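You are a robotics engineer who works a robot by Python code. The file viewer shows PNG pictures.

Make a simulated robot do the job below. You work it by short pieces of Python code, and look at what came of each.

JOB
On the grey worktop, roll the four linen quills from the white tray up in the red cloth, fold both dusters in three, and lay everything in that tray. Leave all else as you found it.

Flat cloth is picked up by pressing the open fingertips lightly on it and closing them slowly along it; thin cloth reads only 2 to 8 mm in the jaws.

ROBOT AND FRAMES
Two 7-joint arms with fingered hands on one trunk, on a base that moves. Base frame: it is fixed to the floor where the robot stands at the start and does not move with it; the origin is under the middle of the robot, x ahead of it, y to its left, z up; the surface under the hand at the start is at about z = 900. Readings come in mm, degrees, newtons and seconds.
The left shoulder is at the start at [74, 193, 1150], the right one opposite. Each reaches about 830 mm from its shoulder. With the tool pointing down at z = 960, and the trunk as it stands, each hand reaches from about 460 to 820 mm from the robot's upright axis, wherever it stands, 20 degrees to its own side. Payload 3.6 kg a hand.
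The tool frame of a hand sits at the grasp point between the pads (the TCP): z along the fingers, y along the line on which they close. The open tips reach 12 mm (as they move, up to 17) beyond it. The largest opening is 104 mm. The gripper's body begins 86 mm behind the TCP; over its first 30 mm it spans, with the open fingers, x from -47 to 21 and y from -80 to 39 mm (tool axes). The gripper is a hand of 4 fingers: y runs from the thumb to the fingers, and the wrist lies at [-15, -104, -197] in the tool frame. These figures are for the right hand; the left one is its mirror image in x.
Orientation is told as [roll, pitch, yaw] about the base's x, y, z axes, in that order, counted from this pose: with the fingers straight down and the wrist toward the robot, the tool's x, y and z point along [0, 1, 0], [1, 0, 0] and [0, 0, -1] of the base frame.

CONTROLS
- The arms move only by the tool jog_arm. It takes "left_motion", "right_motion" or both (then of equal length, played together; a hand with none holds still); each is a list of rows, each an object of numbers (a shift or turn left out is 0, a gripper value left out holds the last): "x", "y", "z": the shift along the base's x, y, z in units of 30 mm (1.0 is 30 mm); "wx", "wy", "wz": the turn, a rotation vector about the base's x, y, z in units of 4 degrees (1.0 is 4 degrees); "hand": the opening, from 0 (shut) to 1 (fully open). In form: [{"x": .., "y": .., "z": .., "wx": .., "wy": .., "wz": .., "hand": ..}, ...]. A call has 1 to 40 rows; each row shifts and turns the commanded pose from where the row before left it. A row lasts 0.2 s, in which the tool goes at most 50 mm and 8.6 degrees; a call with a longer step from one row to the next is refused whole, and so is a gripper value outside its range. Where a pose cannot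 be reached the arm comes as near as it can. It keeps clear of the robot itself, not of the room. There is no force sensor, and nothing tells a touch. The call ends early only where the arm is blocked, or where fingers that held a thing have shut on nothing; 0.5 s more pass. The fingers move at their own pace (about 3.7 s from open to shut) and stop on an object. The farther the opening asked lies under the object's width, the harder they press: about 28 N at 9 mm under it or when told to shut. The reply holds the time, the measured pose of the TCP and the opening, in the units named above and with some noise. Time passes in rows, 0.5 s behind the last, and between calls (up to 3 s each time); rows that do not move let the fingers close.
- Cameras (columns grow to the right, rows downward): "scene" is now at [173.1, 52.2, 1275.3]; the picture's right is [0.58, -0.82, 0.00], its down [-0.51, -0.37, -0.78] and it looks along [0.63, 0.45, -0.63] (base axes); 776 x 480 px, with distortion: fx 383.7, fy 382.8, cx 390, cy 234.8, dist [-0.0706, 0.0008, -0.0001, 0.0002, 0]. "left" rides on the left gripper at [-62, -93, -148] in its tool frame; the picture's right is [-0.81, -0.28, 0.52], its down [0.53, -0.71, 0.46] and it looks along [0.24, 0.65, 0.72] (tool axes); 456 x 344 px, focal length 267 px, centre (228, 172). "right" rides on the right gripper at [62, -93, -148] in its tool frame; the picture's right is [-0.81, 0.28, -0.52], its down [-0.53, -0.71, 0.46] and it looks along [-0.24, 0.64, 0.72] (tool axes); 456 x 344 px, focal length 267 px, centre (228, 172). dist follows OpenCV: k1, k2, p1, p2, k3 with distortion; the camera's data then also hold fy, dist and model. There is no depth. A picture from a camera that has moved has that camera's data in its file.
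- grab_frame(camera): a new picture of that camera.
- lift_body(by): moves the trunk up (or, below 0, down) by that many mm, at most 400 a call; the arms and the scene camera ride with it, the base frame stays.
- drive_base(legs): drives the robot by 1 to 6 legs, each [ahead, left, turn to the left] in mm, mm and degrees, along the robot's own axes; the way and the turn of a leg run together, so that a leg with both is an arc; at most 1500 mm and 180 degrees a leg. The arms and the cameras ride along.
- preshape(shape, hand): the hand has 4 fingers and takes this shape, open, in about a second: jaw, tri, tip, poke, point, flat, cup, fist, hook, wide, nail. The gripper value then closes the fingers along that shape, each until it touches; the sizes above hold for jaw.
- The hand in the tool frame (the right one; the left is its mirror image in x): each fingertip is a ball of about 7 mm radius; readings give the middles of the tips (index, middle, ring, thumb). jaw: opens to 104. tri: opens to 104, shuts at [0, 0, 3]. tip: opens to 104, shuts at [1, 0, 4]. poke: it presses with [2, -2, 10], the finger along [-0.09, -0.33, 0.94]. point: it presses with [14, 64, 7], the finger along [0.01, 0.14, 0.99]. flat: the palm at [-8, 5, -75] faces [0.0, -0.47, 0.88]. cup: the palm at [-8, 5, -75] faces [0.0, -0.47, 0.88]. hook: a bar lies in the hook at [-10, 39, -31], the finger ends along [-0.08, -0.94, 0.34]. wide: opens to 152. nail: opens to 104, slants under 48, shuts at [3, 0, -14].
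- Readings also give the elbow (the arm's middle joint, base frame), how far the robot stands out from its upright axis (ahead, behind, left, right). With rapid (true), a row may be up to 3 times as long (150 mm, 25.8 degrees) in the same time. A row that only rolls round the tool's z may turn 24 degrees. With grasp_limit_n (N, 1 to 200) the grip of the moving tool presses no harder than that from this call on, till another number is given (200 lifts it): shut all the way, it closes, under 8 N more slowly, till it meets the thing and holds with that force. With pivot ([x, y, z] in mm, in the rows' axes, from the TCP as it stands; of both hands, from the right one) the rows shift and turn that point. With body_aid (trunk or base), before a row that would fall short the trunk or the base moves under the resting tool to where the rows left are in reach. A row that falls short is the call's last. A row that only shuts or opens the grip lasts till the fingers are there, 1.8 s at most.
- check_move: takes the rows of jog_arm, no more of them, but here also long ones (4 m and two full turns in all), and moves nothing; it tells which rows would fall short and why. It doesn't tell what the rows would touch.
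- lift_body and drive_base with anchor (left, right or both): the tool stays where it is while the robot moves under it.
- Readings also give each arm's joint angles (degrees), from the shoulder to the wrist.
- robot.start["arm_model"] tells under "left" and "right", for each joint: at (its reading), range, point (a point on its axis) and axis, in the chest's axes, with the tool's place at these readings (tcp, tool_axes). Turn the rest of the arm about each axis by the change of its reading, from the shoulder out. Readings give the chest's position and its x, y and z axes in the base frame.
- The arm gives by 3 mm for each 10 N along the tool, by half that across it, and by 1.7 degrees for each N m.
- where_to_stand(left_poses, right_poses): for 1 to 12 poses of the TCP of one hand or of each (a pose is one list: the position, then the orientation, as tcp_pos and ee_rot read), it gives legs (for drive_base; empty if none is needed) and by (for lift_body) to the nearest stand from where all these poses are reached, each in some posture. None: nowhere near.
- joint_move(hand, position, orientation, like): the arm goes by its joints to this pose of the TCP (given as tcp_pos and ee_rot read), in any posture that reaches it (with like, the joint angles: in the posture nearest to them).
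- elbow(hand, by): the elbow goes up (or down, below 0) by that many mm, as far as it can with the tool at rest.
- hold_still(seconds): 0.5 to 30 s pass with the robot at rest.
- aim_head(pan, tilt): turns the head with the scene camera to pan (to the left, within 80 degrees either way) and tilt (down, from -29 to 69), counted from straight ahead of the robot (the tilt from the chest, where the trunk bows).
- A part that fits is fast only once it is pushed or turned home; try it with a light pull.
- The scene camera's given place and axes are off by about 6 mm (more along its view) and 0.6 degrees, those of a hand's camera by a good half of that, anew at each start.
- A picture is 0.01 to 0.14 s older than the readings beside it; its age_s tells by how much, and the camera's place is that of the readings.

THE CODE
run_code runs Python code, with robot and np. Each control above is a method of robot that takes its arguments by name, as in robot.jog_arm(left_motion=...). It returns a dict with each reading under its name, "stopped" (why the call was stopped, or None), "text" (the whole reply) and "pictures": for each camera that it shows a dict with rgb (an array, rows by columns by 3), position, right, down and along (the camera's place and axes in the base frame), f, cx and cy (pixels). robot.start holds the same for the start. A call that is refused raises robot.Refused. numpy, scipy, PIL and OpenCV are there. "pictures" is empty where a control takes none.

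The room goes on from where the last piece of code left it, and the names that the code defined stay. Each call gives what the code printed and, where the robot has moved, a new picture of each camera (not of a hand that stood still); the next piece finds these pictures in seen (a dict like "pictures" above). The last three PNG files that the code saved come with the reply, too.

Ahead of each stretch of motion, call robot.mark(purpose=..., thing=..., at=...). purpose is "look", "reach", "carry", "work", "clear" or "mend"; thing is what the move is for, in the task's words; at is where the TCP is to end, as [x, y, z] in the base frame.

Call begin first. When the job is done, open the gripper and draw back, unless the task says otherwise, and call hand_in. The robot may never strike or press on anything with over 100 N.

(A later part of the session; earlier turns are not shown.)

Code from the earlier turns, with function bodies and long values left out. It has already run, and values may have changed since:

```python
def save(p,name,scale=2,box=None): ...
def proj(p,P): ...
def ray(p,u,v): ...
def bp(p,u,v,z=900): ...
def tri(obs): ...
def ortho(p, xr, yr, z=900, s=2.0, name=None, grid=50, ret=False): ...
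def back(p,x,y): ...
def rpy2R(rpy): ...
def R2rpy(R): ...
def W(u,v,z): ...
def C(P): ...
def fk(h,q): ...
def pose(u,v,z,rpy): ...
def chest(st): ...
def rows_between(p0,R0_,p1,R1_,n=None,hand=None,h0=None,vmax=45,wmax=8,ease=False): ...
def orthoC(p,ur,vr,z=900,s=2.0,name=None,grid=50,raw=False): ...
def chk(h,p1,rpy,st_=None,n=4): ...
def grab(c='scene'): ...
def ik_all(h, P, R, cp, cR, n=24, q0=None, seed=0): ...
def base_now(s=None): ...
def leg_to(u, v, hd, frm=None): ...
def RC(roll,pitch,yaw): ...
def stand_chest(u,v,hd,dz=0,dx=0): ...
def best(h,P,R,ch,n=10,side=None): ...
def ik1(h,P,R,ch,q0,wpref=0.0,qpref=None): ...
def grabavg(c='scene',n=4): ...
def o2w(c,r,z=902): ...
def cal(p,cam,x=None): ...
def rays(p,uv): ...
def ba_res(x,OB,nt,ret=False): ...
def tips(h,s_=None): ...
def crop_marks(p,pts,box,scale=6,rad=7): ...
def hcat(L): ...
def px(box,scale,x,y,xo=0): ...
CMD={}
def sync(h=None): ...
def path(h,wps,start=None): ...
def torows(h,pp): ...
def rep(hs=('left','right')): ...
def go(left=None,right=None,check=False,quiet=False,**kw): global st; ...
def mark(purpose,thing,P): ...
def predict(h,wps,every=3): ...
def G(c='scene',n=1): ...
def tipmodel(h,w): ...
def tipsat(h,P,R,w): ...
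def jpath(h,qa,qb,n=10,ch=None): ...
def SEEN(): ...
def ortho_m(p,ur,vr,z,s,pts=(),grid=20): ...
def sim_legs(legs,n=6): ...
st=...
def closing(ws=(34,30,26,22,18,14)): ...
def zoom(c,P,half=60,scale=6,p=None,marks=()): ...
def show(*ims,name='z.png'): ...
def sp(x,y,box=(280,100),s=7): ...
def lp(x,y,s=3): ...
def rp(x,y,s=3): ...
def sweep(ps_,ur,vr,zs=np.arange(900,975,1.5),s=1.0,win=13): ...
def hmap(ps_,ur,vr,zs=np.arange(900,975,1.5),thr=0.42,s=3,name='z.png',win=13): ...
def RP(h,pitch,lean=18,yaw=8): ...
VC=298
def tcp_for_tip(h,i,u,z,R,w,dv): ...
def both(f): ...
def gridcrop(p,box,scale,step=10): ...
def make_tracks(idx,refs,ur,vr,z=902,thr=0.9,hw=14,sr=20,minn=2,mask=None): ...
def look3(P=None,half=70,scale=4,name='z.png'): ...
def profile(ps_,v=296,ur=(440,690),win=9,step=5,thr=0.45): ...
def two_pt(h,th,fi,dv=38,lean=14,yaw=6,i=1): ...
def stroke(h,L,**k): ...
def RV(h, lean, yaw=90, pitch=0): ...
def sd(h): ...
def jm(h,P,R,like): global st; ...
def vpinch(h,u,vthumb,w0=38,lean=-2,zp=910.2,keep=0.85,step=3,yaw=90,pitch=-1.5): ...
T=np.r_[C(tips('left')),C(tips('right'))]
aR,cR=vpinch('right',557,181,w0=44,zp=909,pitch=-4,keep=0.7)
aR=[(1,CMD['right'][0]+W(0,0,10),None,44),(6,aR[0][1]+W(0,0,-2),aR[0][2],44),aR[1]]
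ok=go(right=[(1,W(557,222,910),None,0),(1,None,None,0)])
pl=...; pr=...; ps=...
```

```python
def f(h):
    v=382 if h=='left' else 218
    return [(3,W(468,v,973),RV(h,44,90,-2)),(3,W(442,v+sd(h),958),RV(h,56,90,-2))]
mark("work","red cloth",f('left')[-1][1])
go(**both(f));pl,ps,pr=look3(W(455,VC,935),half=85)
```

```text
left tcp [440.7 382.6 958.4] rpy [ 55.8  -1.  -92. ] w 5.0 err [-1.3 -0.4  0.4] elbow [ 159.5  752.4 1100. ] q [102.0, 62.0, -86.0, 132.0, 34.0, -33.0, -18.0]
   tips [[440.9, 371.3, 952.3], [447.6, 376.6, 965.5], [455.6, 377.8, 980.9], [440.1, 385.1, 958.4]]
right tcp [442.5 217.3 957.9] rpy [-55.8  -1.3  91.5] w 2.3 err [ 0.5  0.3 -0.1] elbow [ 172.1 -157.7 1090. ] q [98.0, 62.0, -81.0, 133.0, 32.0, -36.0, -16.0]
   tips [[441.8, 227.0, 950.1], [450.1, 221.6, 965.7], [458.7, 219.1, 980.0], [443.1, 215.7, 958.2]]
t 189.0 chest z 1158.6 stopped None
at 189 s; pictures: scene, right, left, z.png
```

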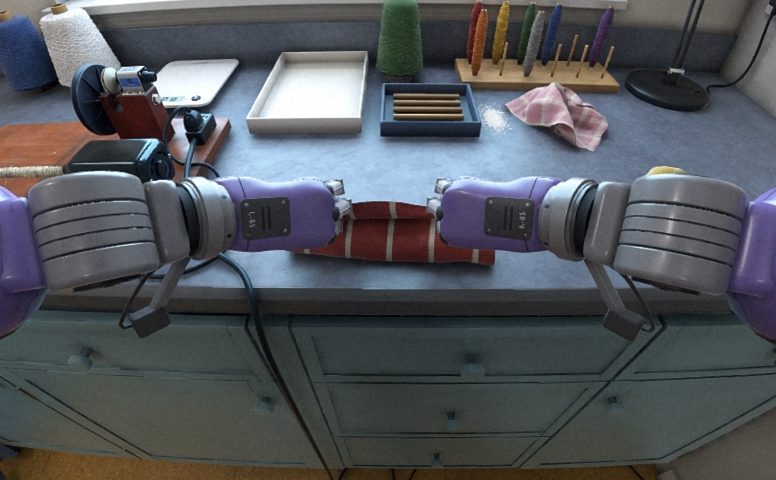

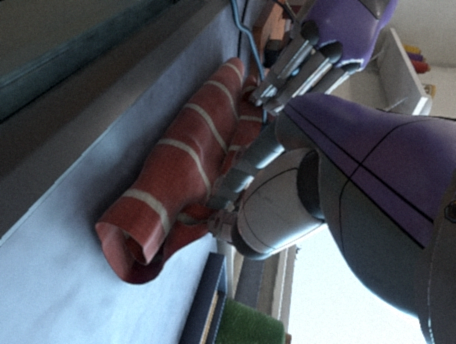

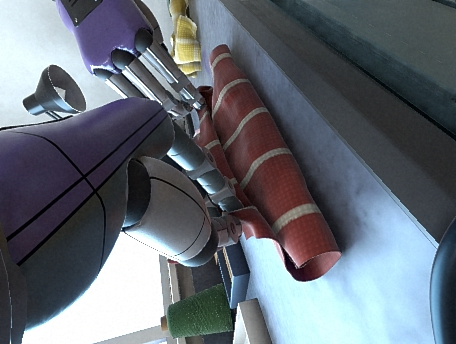

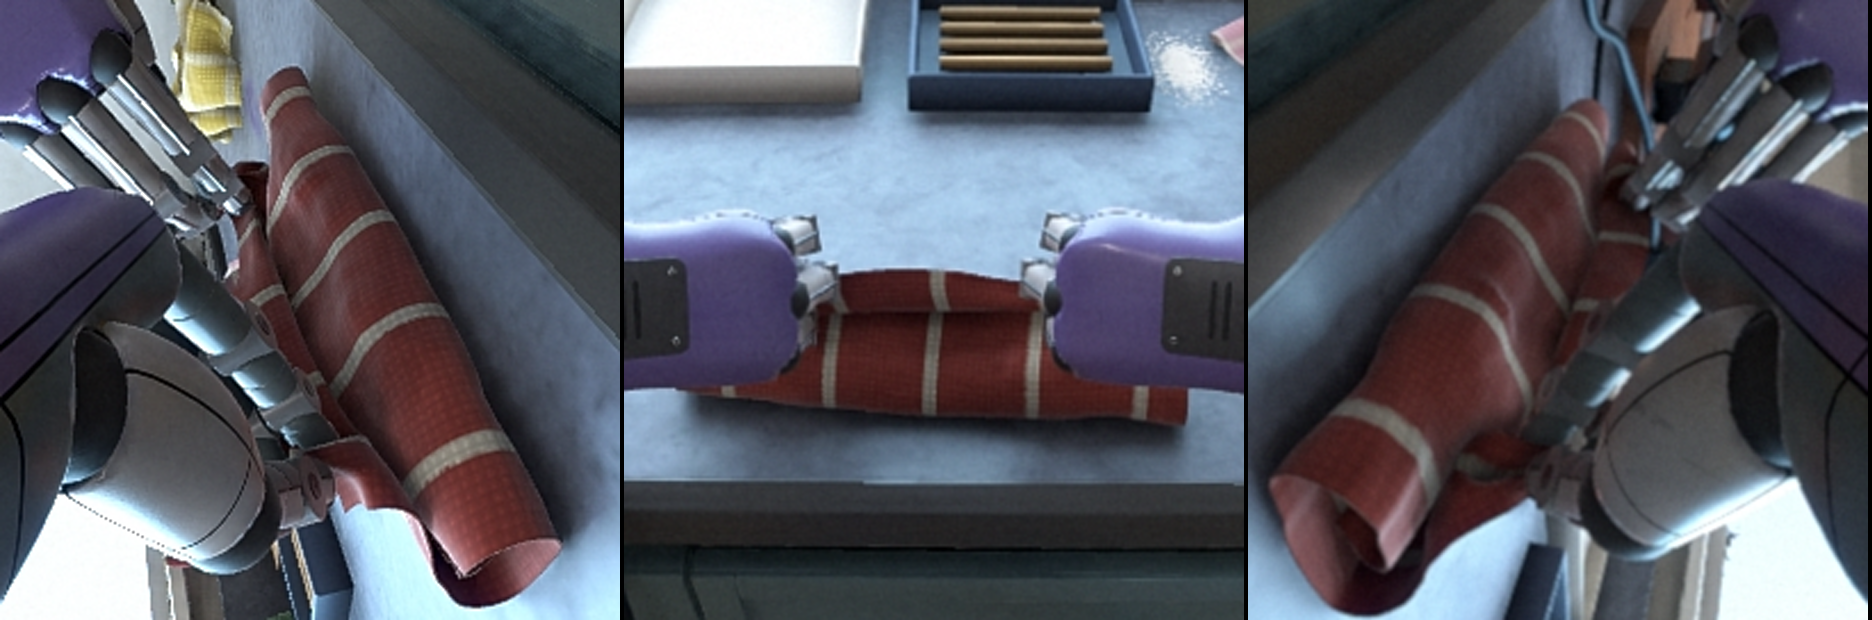

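```python
show(gridcrop(pl,(160,30,360,290),3.3),gridcrop(ps,(320,185,460,280),6),gridcrop(pr,(80,30,280,290),3.3))
profile([pl,pr,ps],ur=(370,520),step=4,thr=0.4)
print(C(bp(ps,391,263,908)),C(bp(ps,391,289,901)))
```

```text
[(375, 4), (379, 3), (383, 1), (387, 12), (391, 9), (395, 6), (399, 1), (403, 0), (487, 12), (491, 13), (495, 15), (499, 16)]
[407.5 297.9 908. ] [375.2 297.7 901. ]
at 189 s; pictures: none, as the robot has not moved
```

View /workdir/runs/start0/z.png

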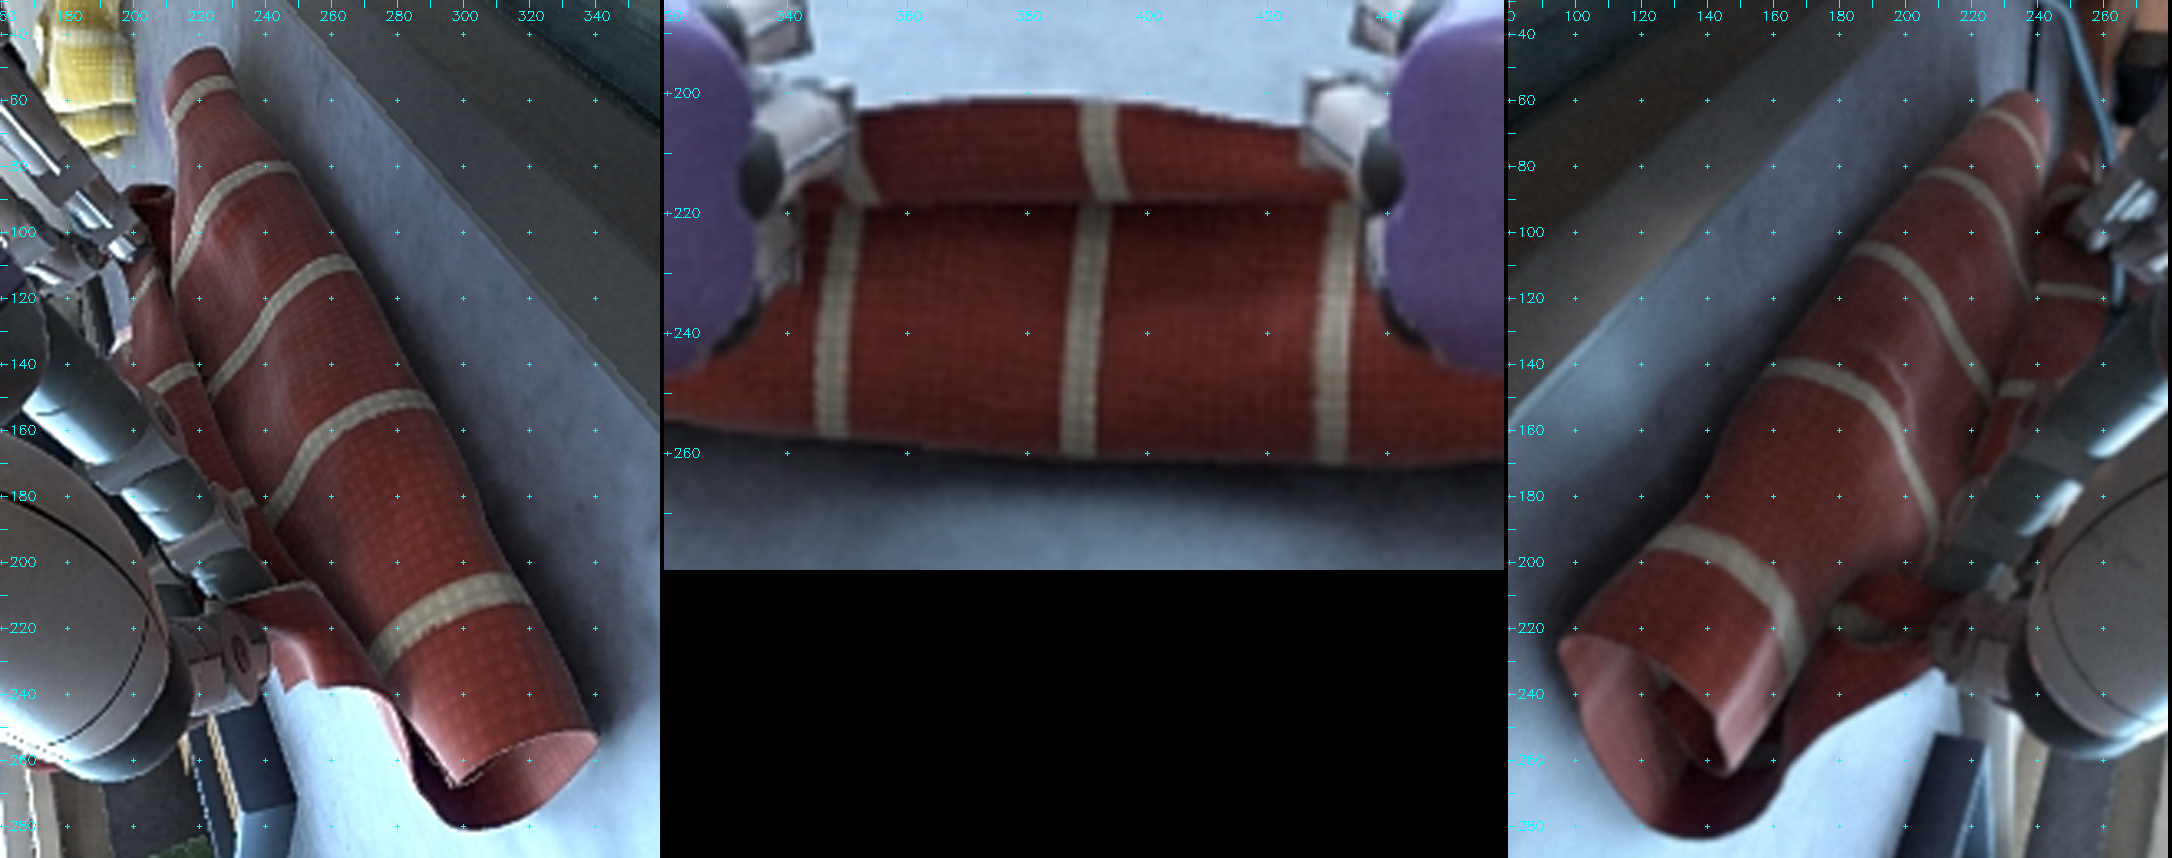

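```python
print(C(tri([(pl,218,141),(pr,229,148),(ps,393,218)])[0]))
def f(h):
    v=383 if h=='left' else 217
    return [(4,W(420,v,943),RV(h,64,90,-2))]
mark("work","red cloth",f('left')[-1][1])
go(**both(f));pl,ps,pr=G('left',2),G('scene',2),G('right',2)
show(gridcrop(pl,(160,30,360,310),3.1),gridcrop(ps,(310,185,470,290),5),gridcrop(pr,(80,30,280,310),3.1))
```

```text
[445.3 293.7 944.5]
left tcp [419.4 382.5 943. ] rpy [ 64.1  -0.7 -91.9] w 5.0 err [-0.6 -0.5  0. ] elbow [ 137.1  757.8 1068. ] q [88.0, 64.0, -81.0, 137.0, 9.0, -34.0, -10.0]
   tips [[420.5, 371.2, 937.0], [425.2, 376.5, 951.1], [430.9, 377.7, 967.4], [418.8, 384.9, 942.9]]
right tcp [420.  217.7 942.4] rpy [-64.1  -0.9  91.8] w 2.3 err [ 0.   0.7 -0.6] elbow [ 149.5 -163.5 1060. ] q [85.0, 64.0, -78.0, 138.0, 8.0, -37.0, -9.0]
   tips [[420.5, 227.4, 934.5], [426.5, 222.0, 951.2], [432.9, 219.6, 966.6], [420.6, 216.1, 942.8]]
t 190.2 chest z 1158.6 stopped None
at 191 s; pictures: scene, right, left
```

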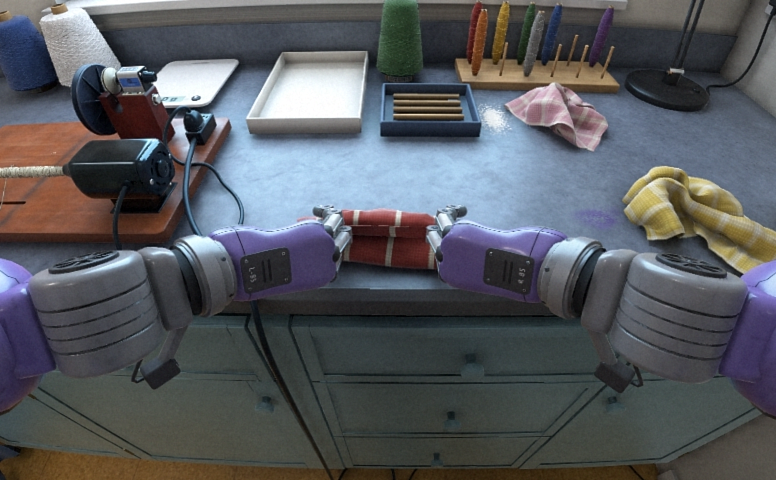

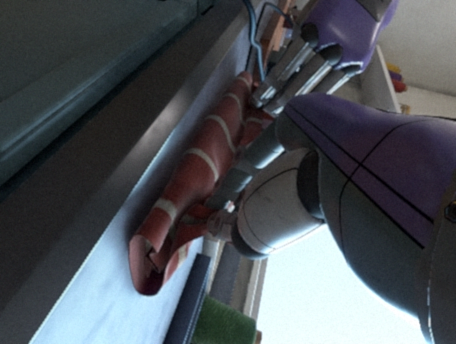

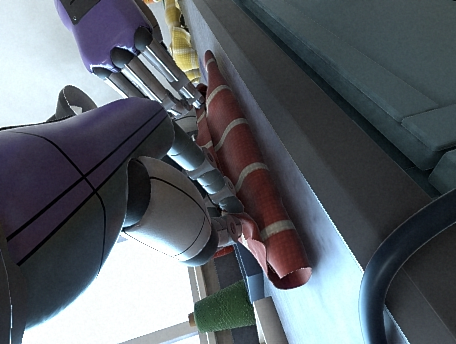

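```python
import inspect
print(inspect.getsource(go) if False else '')
rep()
for h in ('left','right'):
    print(h, np.round(tips(h),0) if not isinstance(tips(h),dict) else tips(h))
pl,ps,pr = look3(W(420,298,930),130)
```

```text
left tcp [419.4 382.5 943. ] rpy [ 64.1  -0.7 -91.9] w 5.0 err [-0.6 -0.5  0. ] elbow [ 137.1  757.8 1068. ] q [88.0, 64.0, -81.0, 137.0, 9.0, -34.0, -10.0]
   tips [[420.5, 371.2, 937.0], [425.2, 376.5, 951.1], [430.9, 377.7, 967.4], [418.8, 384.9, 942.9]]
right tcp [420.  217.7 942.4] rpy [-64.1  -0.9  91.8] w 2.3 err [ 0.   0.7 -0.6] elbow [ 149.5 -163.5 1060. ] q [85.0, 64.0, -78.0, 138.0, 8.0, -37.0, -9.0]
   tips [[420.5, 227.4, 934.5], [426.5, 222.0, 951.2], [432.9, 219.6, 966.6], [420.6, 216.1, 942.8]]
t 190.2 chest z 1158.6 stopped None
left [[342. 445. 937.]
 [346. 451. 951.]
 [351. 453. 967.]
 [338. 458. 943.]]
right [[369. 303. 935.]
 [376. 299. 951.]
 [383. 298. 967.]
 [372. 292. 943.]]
at 191 s; pictures: z.png
```

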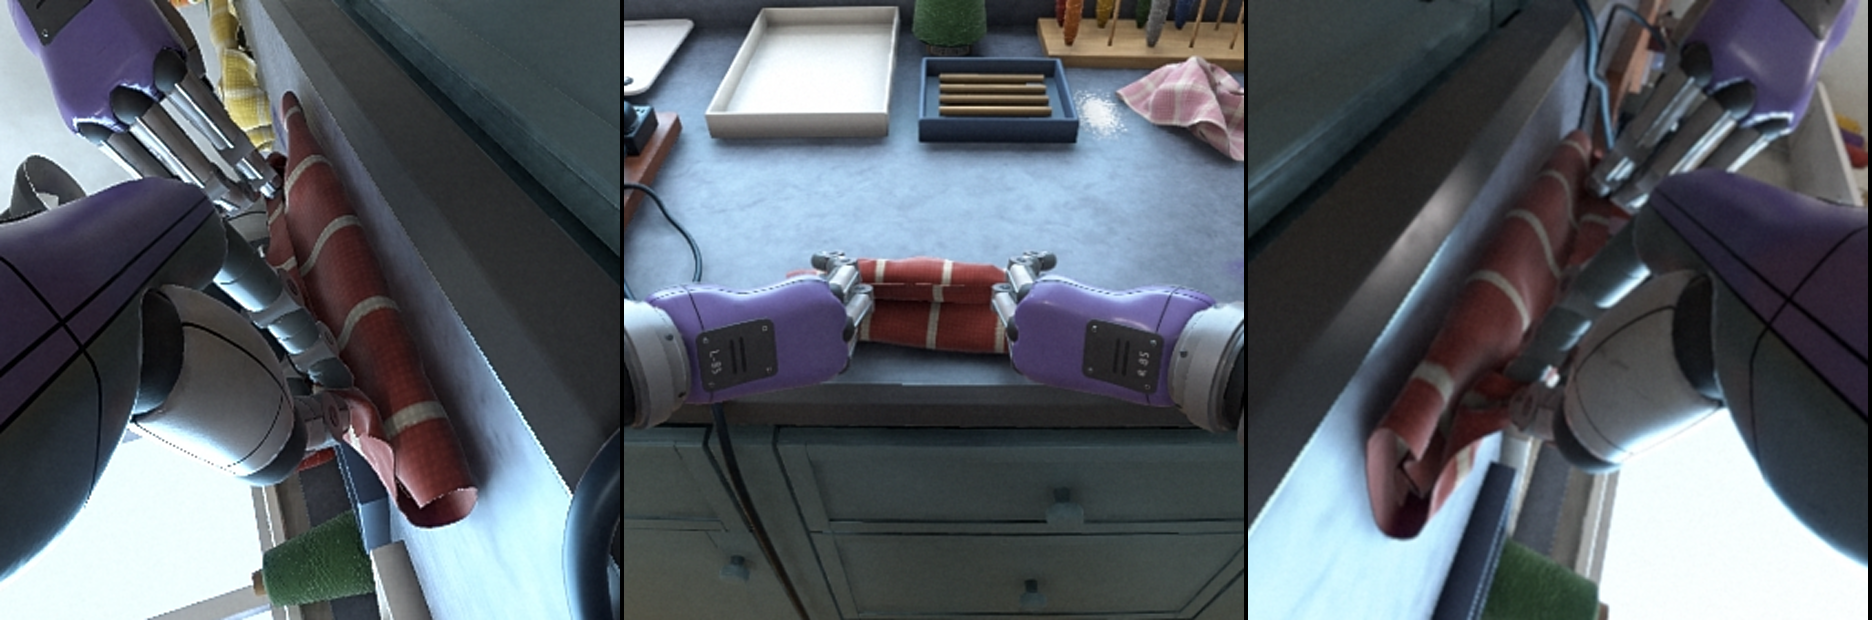

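```python
from PIL import Image
def crop(p,box,s):
    im=Image.fromarray(p['rgb']).crop(box); return im.resize((int(im.width*s),int(im.height*s)),Image.LANCZOS)
ps=G('scene',4) 
print(ps['rgb'].shape, np.round(proj(ps,W(420,298,930))))
x,y=proj(ps,W(420,298,930))
crop(ps,(int(x-130),int(y-70),int(x+130),int(y+70)),6).save('z.png')
```

```text
(480, 776, 3) [391. 243.]
at 191 s; pictures: z.png
```

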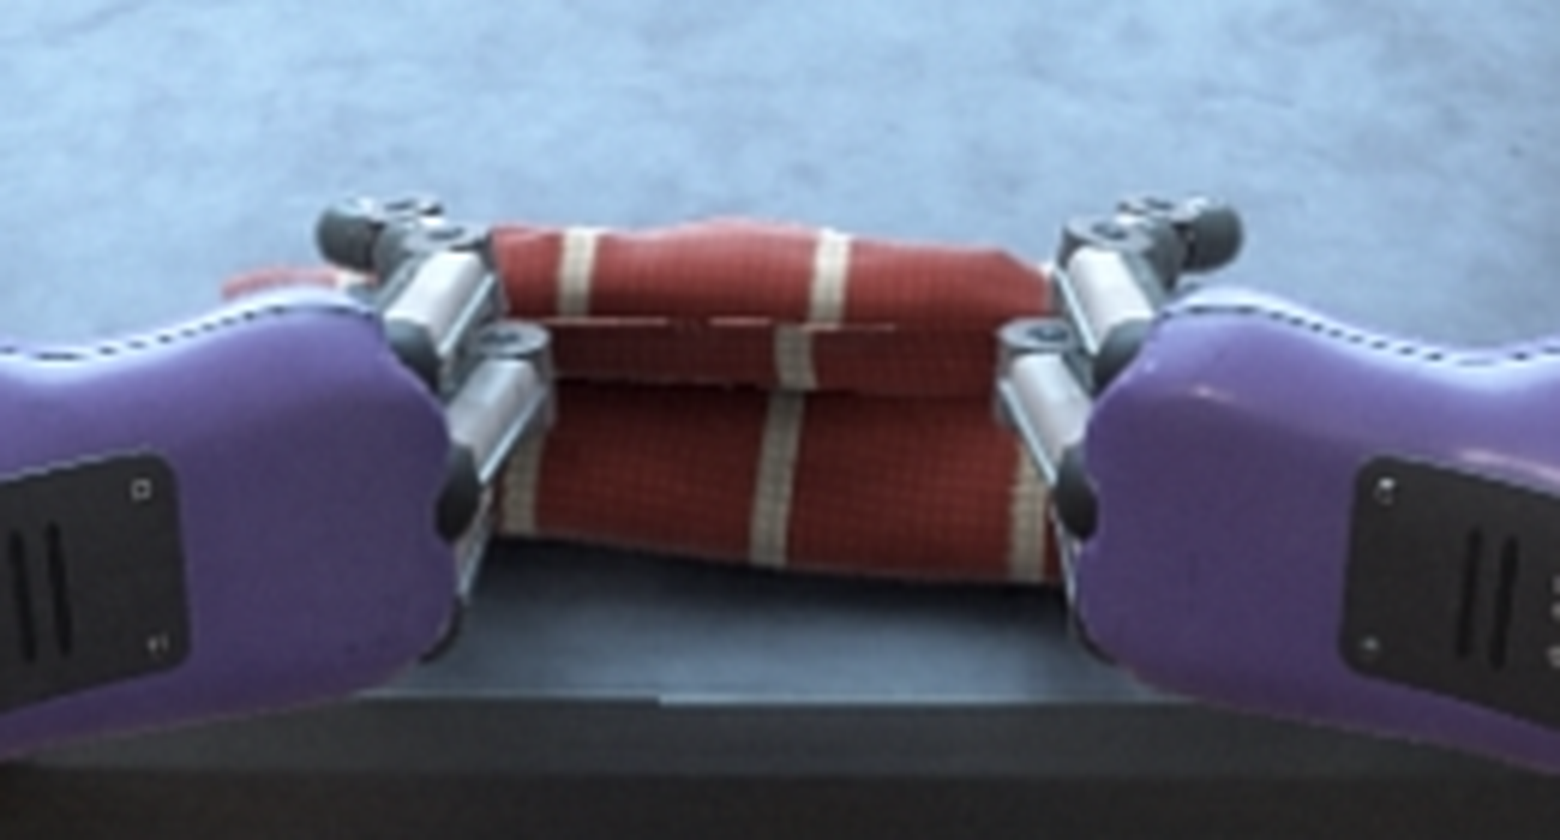

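```python
pl=G('left',4);pr=G('right',4)
def upright(p,P,half,s):
    x,y=proj(p,P);x2,y2=proj(p,P+np.array([0,0,20.]))
    ang=np.degrees(np.arctan2(x2-x,-(y2-y)))
    im=Image.fromarray(p['rgb']).resize((456*s,344*s),Image.LANCZOS)
    im=im.rotate(ang,Image.BICUBIC,center=(x*s,y*s))
    return im.crop((int((x-half)*s),int((y-half*0.6)*s),int((x+half)*s),int((y+half*0.6)*s)))
a=upright(pl,W(420,350,935),150,5);b=upright(pr,W(420,250,935),150,5)
a.save('a.png');b.save('b.png')
print(C(pl['position']),C(pr['position']))
```

```text
[265.7 476.5 952.5] [267.5 120.1 951.8]
at 191 s; pictures: a.png, b.png
```

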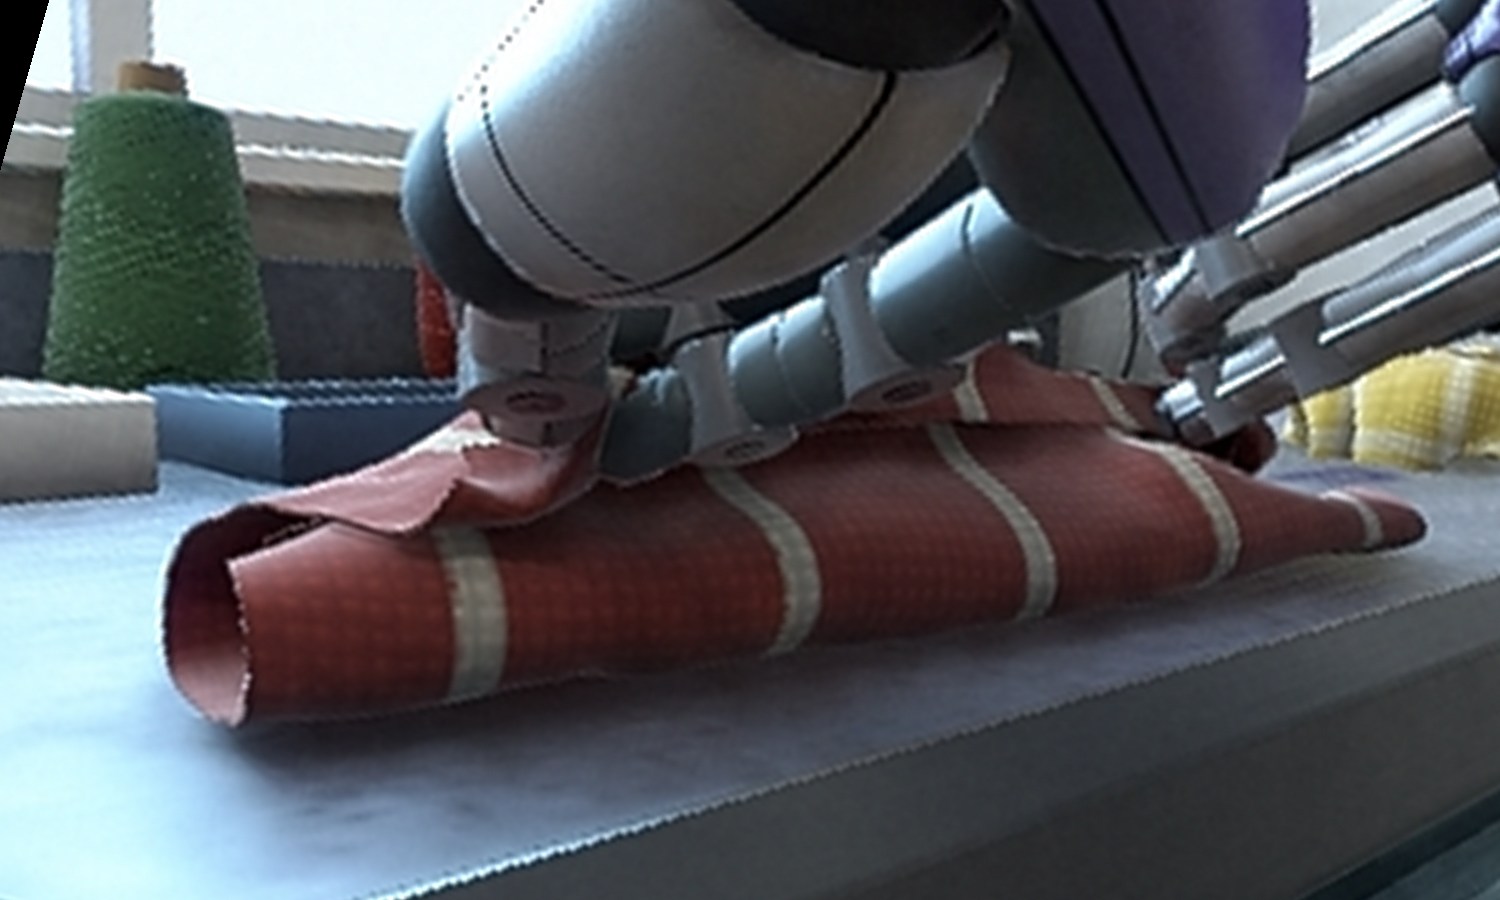

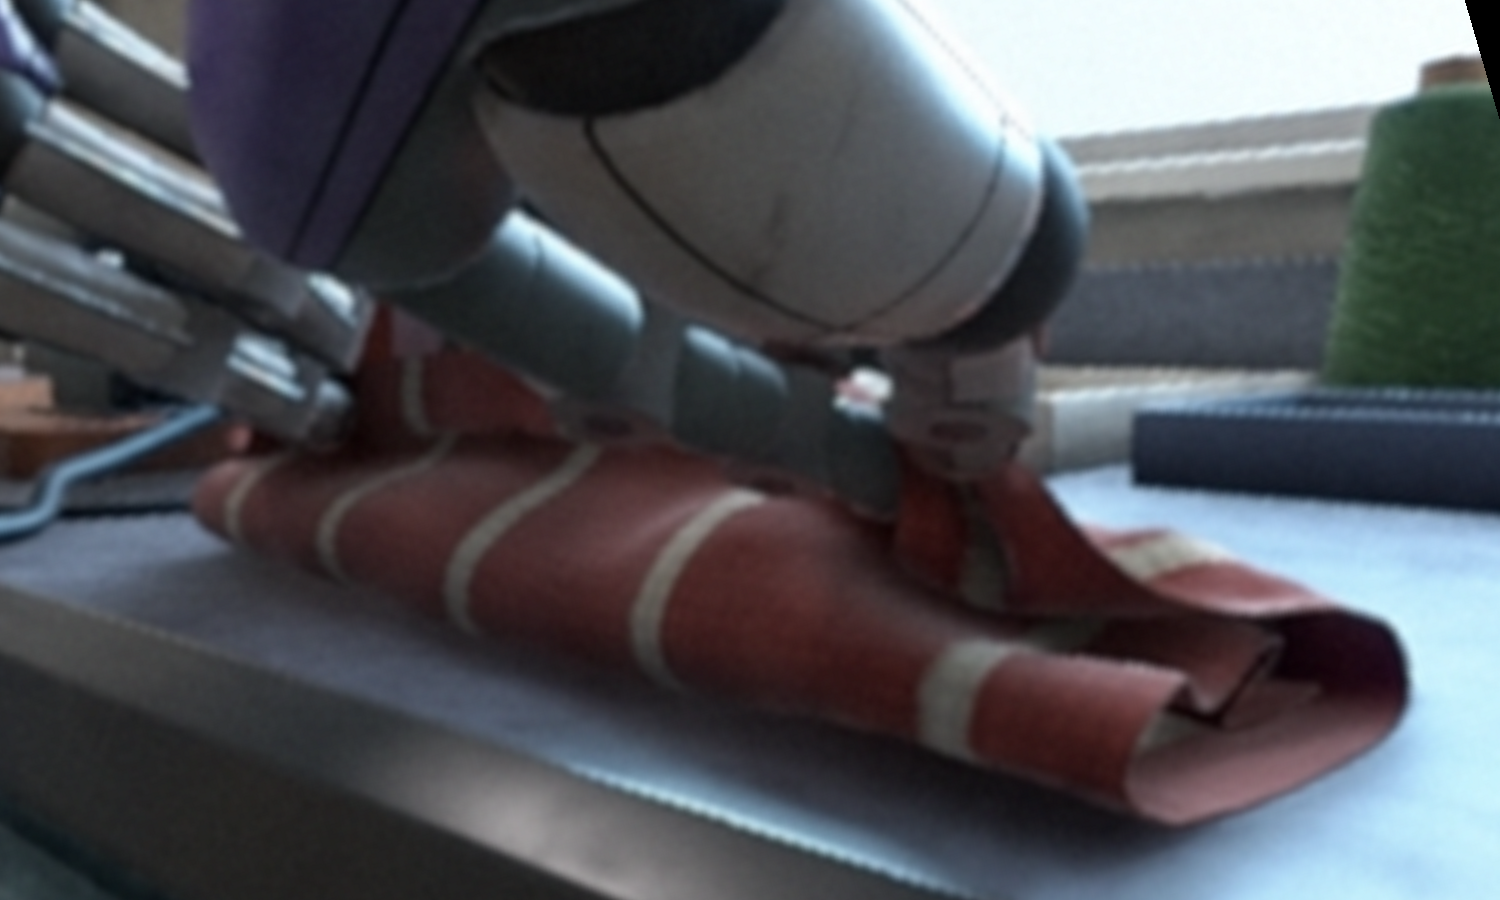

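```python
def upinv(p,P,half,s,X,Y):
    x,y=proj(p,P);x2,y2=proj(p,P+np.array([0,0,20.]))
    a=np.arctan2(x2-x,-(y2-y))
    dx=X/s-half;dy=Y/s-half*0.6
    return x+dx*np.cos(a)-dy*np.sin(a), y+dx*np.sin(a)+dy*np.cos(a)
Lp=lambda X,Y:(pl,*upinv(pl,W(420,350,935),150,5,X,Y))
Rp_=lambda X,Y:(pr,*upinv(pr,W(420,250,935),150,5,X,Y))
x0,y0=int(x-130),int(y-70)
Sp=lambda X,Y:(ps,x0+X/6,y0+Y/6)
def T_(*a):
    r=tri(list(a)); 
    return (np.round(C(r[0]),1),np.round(r[1],1)) if isinstance(r,tuple) else np.round(C(r),1)
print('mid foot',T_(Lp(975,420),Sp(800,388)))
print('mid top',T_(Lp(962,368),Sp(793,327)))
print('4th foot',T_(Lp(1130,428),Sp(1050,393)))
print('2nd R foot/top',T_(Rp_(420,432),Sp(545,380)),T_(Rp_(410,355),Sp(540,322)))
# silhouettes in the scene picture
for nm,X,Y,z in (('rear',770,565,915),('rearR',1030,580,915),('rearL',520,535,915),('front top',800,228,938),('front top',800,228,930)):
    print(nm,np.round(C(bp(ps,x0+X/6,y0+Y/6,z)),1))
```

```text
mid foot (array([423. , 295.4, 937. ]), array([[ 0.1, -0.2],
       [-0.1, -0.1]]))
mid top (array([427.5, 296. , 947.2]), array([[-0.6,  1.4],
       [ 0.6,  1.1]]))
4th foot (array([424.3, 247. , 933.8]), array([[-0.2,  0.4],
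       [ 0.2,  0.3]]))
2nd R foot/top (array([428.3, 345. , 933. ]), array([[ 0. ,  0.1],
       [-0. ,  0.1]])) (array([427.2, 345. , 949.1]), array([[ 0.3,  0.9],
       [-0.4,  0.7]]))
rear [397.1 300.9 915. ]
rearR [393.7 251.6 915. ]
rearL [404.2 349.2 915. ]
front top [466.9 295.4 938. ]
front top [475.7 295.5 930. ]
at 191 s; pictures: none, as the robot has not moved
```

```python
def rel(h):
    s=1 if h=='left' else -1
    p=C(CMD[h][0])
    return [(3,None,None,16),
            (3,W(p[0]-14,p[1],p[2]+13),RV(h,58,90,-2),34),
            (5,W(374,VC+s*66,932),RV(h,38,92,0),50)]
for h in ('left','right'): predict(h,rel(h),4)
mark('clear','red cloth',W(374,VC+66,932))
ok=go(left=rel('left'),right=rel('right'))
```

```text
0 [420. 383. 943.] [88.0, 64.0, -80.0, 137.0, 9.0, -33.0, -10.0] 0.0 elb [ 136.   757.9 1067.8] wr [ 252.6  494.3 1041.2]
4 [412.  383.  952.6] [92.0, 65.0, -81.0, 139.0, 20.0, -35.0, -13.0] 0.0 elb [ 138.6  760.1 1080.3] wr [ 251.9  494.3 1062.3]
8 [388.1 375.1 948. ] [101.0, 63.0, -82.0, 139.0, 44.0, -43.0, -18.0] 0.0 elb [ 158.2  753.5 1099.2] wr [ 259.4  482.2 1096.3]
end [103.0, 59.0, -83.0, 138.0, 52.0, -47.0, -18.0] [ 175.4  742.4 1098.4] [ 267.1  467.9 1098.9]
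0 [420. 217. 943.] [85.0, 64.0, -78.0, 139.0, 8.0, -36.0, -9.0] 0.0 elb [ 149.1 -163.8 1061.9] wr [ 252.7  105.7 1041.2]
4 [412.  217.  952.6] [92.0, 65.0, -81.0, 140.0, 17.0, -38.0, -10.0] 0.0 elb [ 154.  -166.2 1079. ] wr [ 252.   105.7 1062.3]
8 [388.1 223.2 948. ] [103.0, 63.0, -85.0, 141.0, 41.0, -44.0, -13.0] 0.0 elb [ 173.4 -160.2 1104. ] wr [ 259.5  116.1 1096.3]
end [106.0, 60.0, -87.0, 139.0, 49.0, -47.0, -13.0] [ 188.7 -150.4 1107.2] [ 267.2  128.1 1098.8]
left tcp [373.2 363.8 931.9] rpy [ 38.    1.1 -91.7] w 48.5 err [-0.8 -0.2 -0.1] elbow [ 177.   742.9 1109. ] q [107.0, 59.0, -88.0, 138.0, 51.0, -45.0, -16.0]
   tips [[369.5, 331.7, 924.2], [383.8, 331.5, 934.9], [393.5, 331.0, 948.4], [377.0, 397.1, 930.3]]
right tcp [374.1 232.1 931.7] rpy [-37.9   1.5  91.7] w 48.8 err [ 0.1  0.1 -0.3] elbow [ 187.9 -149.6 1100. ] q [103.0, 60.0, -84.0, 139.0, 50.0, -48.0, -15.0]
   tips [[371.5, 263.6, 924.3], [384.2, 264.1, 934.4], [395.4, 266.5, 948.1], [376.8, 200.8, 930.0]]
t 194.1 chest z 1158.6 stopped None
at 194 s; pictures: scene, right, left
```

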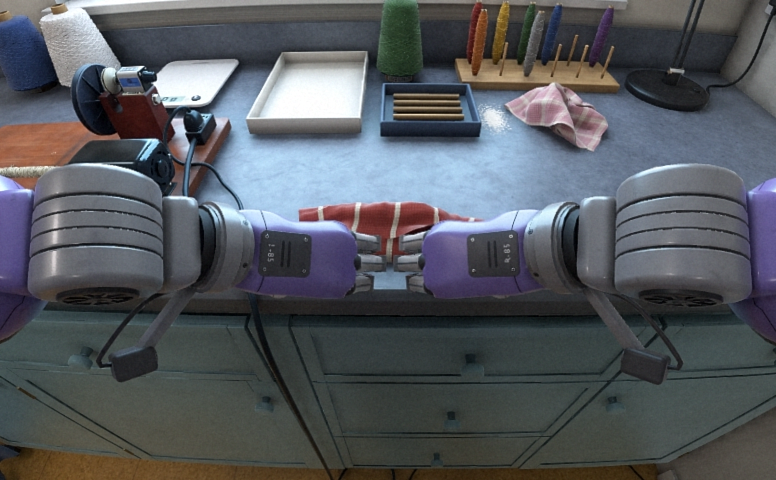

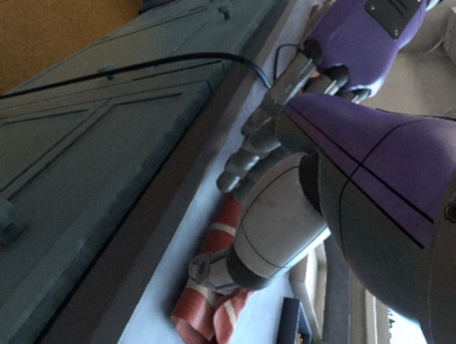

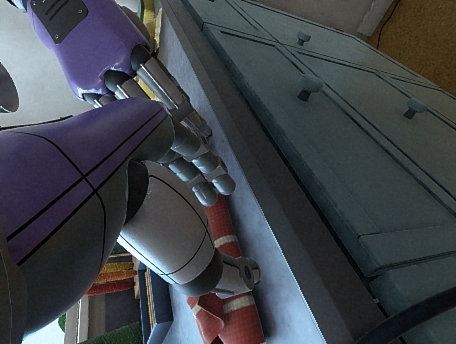

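```python
ps=G('scene',4);pl=G('left',3);pr=G('right',3)
x,y=proj(ps,W(440,298,930));x0,y0=int(x-130),int(y-60)
crop(ps,(x0,y0,x0+260,y0+120),6).save('z.png')
a=upright(pl,W(435,400,930),80,5);b=upright(pr,W(435,200,930),80,5)
show(a,b,name='a.png')
```

```text
Traceback (most recent call last):
  File "code94", line 6, in <module>
    show(a,b,name='a.png')
    ~~~~^^^^^^^^^^^^^^^^^^
  File "code47", line 9, in show
    def show(*ims,name='z.png'): Image.fromarray(hcat(list(ims))).save(name)
                                                 ~~~~^^^^^^^^^^^
  File "code22", line 17, in hcat
    H=max(i.shape[0] for i in L);return np.hstack([np.pad(i,((0,H-i.shape[0]),(0,4),(0,0))) for i in L])
  File "code22", line 17, in <genexpr>
    H=max(i.shape[0] for i in L);return np.hstack([np.pad(i,((0,H-i.shape[0]),(0,4),(0,0))) for i in L])
          ^^^^^^^
AttributeError: 'Image' object has no attribute 'shape'. Did you mean: 'save'?
at 194 s; pictures: z.png
```

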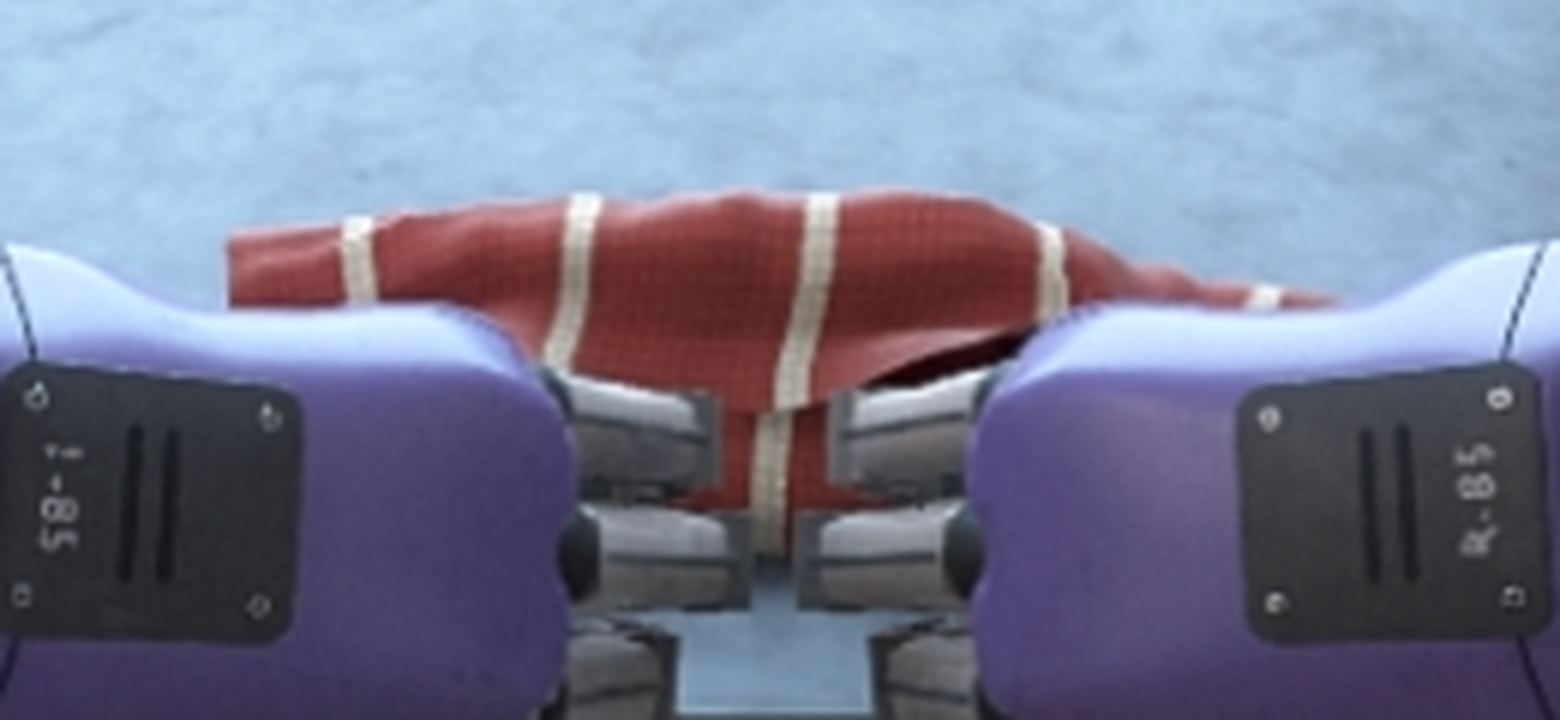

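```python
show(np.array(a),np.array(b),name='a.png')
print(np.round(C(bp(ps,x0+790/6,y0+410/6,936)),1),np.round(C(bp(ps,x0+770/6,y0+560/6,915)),1))
```

```text
[421.1 296.1 936. ] [401.2 299.8 915. ]
at 194 s; pictures: a.png
```

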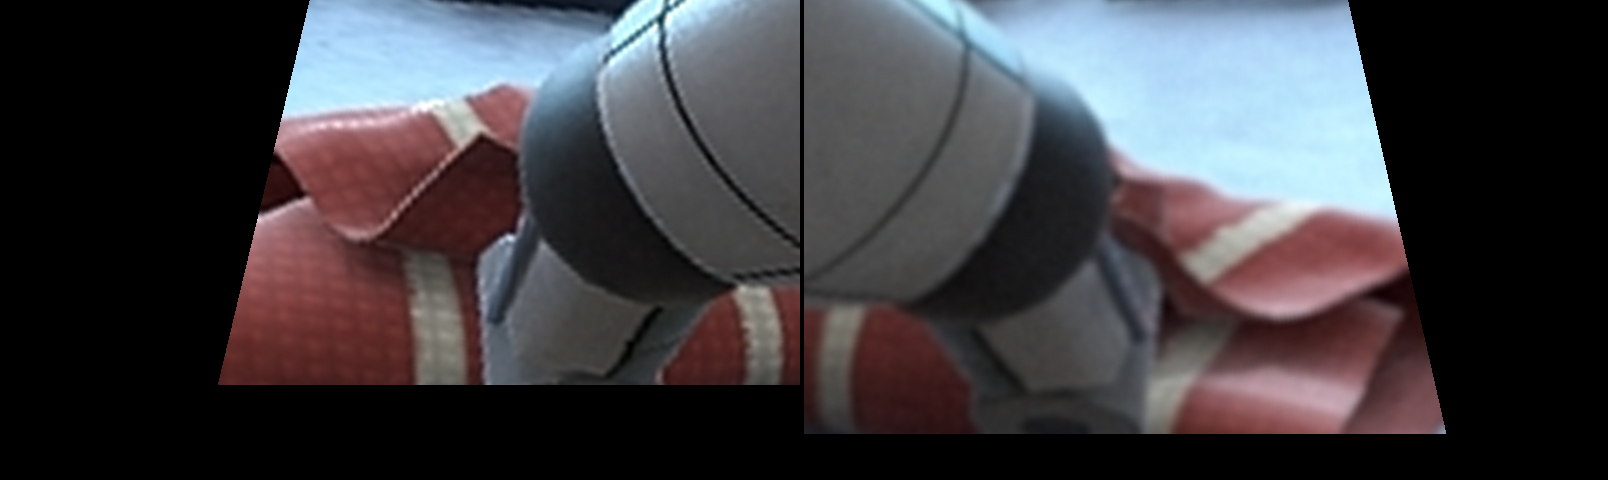

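```python
def push(h):
    s=1 if h=='left' else -1
    R=RV(h,40,94,-2)
    return [(2,W(376,VC+s*68,920.5),R,50),(2,W(392,VC+s*68,920.5),R,50),(10,W(572,VC+s*68,920.5),R,50),(1,W(576,VC+s*68,920.5),R,50),
            (2,W(560,VC+s*70,932),R,50),(3,W(545,VC+s*90,965),R,50)]
for h in ('left','right'): predict(h,push(h),6)
mark('work','red cloth roll',W(576,VC+68,920.5))
ok=go(left=push('left'),right=push('right'))
```

```text
0 [374.6 365.4 924.1] [106.0, 60.0, -89.0, 137.0, 50.0, -43.0, -18.0] 0.0 elb [ 173.   745.4 1105.6] wr [ 267.5  472.3 1088.9]
6 [442.4 366.  920.5] [108.0, 55.0, -90.0, 122.0, 62.0, -37.0, -32.0] 0.0 elb [ 196.5  728.7 1108.8] wr [ 335.2  475.9 1083.2]
12 [563.4 366.  920.5] [110.0, 41.0, -88.0, 92.0, 88.0, -35.0, -62.0] 0.0 elb [ 247.9  675.5 1107.2] wr [ 456.2  475.9 1083.2]
18 [548.9 378.7 951.8] [113.0, 45.0, -87.0, 97.0, 89.0, -38.0, -60.0] 0.0 elb [ 236.2  692.3 1122. ] wr [ 441.8  488.6 1114.5]
end [114.0, 47.0, -86.0, 98.0, 90.0, -39.0, -61.0] [ 230.2  699.7 1127.5] [ 437.9  497.9 1127.7]
0 [374.6 230.6 924.1] [102.0, 61.0, -85.0, 138.0, 48.0, -46.0, -16.0] 0.0 elb [ 182.4 -152.9 1097.4] wr [ 267.6  123.7 1088.9]
6 [442.4 230.  920.5] [107.0, 56.0, -88.0, 124.0, 59.0, -38.0, -29.0] 0.0 elb [ 205.  -137.4 1106.3] wr [ 335.4  120.  1083.2]
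12 [563.4 230.  920.5] [110.0, 43.0, -88.0, 93.0, 85.0, -35.0, -59.0] 0.0 elb [ 254.5  -86.1 1107.2] wr [ 456.3  120.  1083.3]
18 [548.9 217.3 951.8] [112.0, 47.0, -86.0, 99.0, 86.0, -38.0, -57.0] 0.0 elb [ 242.9 -102.8 1121.6] wr [ 441.9  107.3 1114.6]
end [114.0, 49.0, -86.0, 100.0, 88.0, -39.0, -58.0] [ 236.9 -110.2 1127.2] [ 438.    98.  1127.8]
left tcp [543.7 387.6 964.9] rpy [ 39.8   1.2 -94.3] w 48.8 err [-1.3 -0.4 -0.1] elbow [ 230.8  699.8 1136. ] q [116.0, 47.0, -89.0, 98.0, 92.0, -38.0, -60.0]
   tips [[538.8, 355.7, 957.1], [552.7, 354.8, 968.2], [562.0, 353.9, 982.0], [549.2, 420.7, 963.5]]
right tcp [544.5 207.8 964.6] rpy [-39.7   1.   94.2] w 48.8 err [-0.5 -0.2 -0.4] elbow [ 237.3 -110.3 1124. ] q [113.0, 49.0, -84.0, 100.0, 88.0, -40.0, -58.0]
   tips [[540.7, 239.3, 957.4], [553.1, 240.2, 967.9], [563.7, 242.9, 982.0], [548.7, 176.7, 962.7]]
t 198.5 chest z 1158.5 stopped None
at 198 s; pictures: scene, right, left
```

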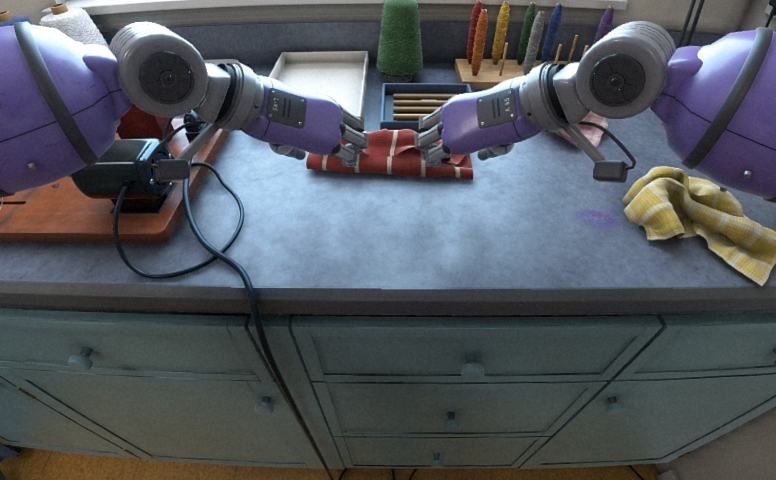

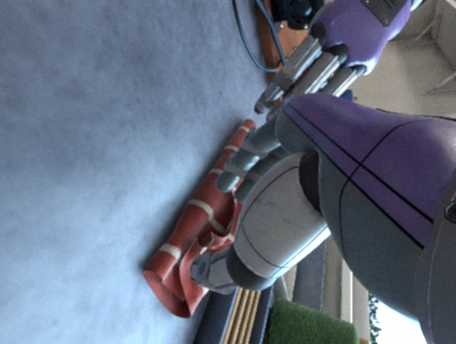

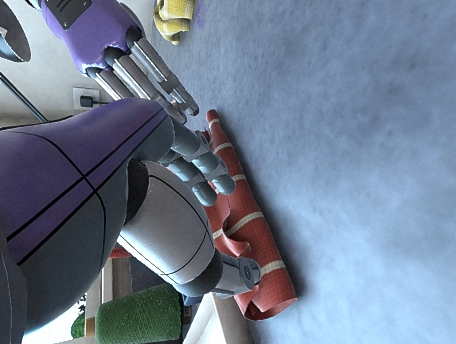

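```python
ps=G('scene',4);pl=G('left',3);pr=G('right',3)
x,y=proj(ps,W(620,298,925));x0,y0=int(x-110),int(y-45)
crop(ps,(x0,y0,x0+220,y0+90),7).save('z.png')
upright(pl,W(620,330,925),130,5).save('a.png');upright(pr,W(620,260,925),130,5).save('b.png')
```

```text
at 198 s; pictures: z.png, a.png, b.png
```

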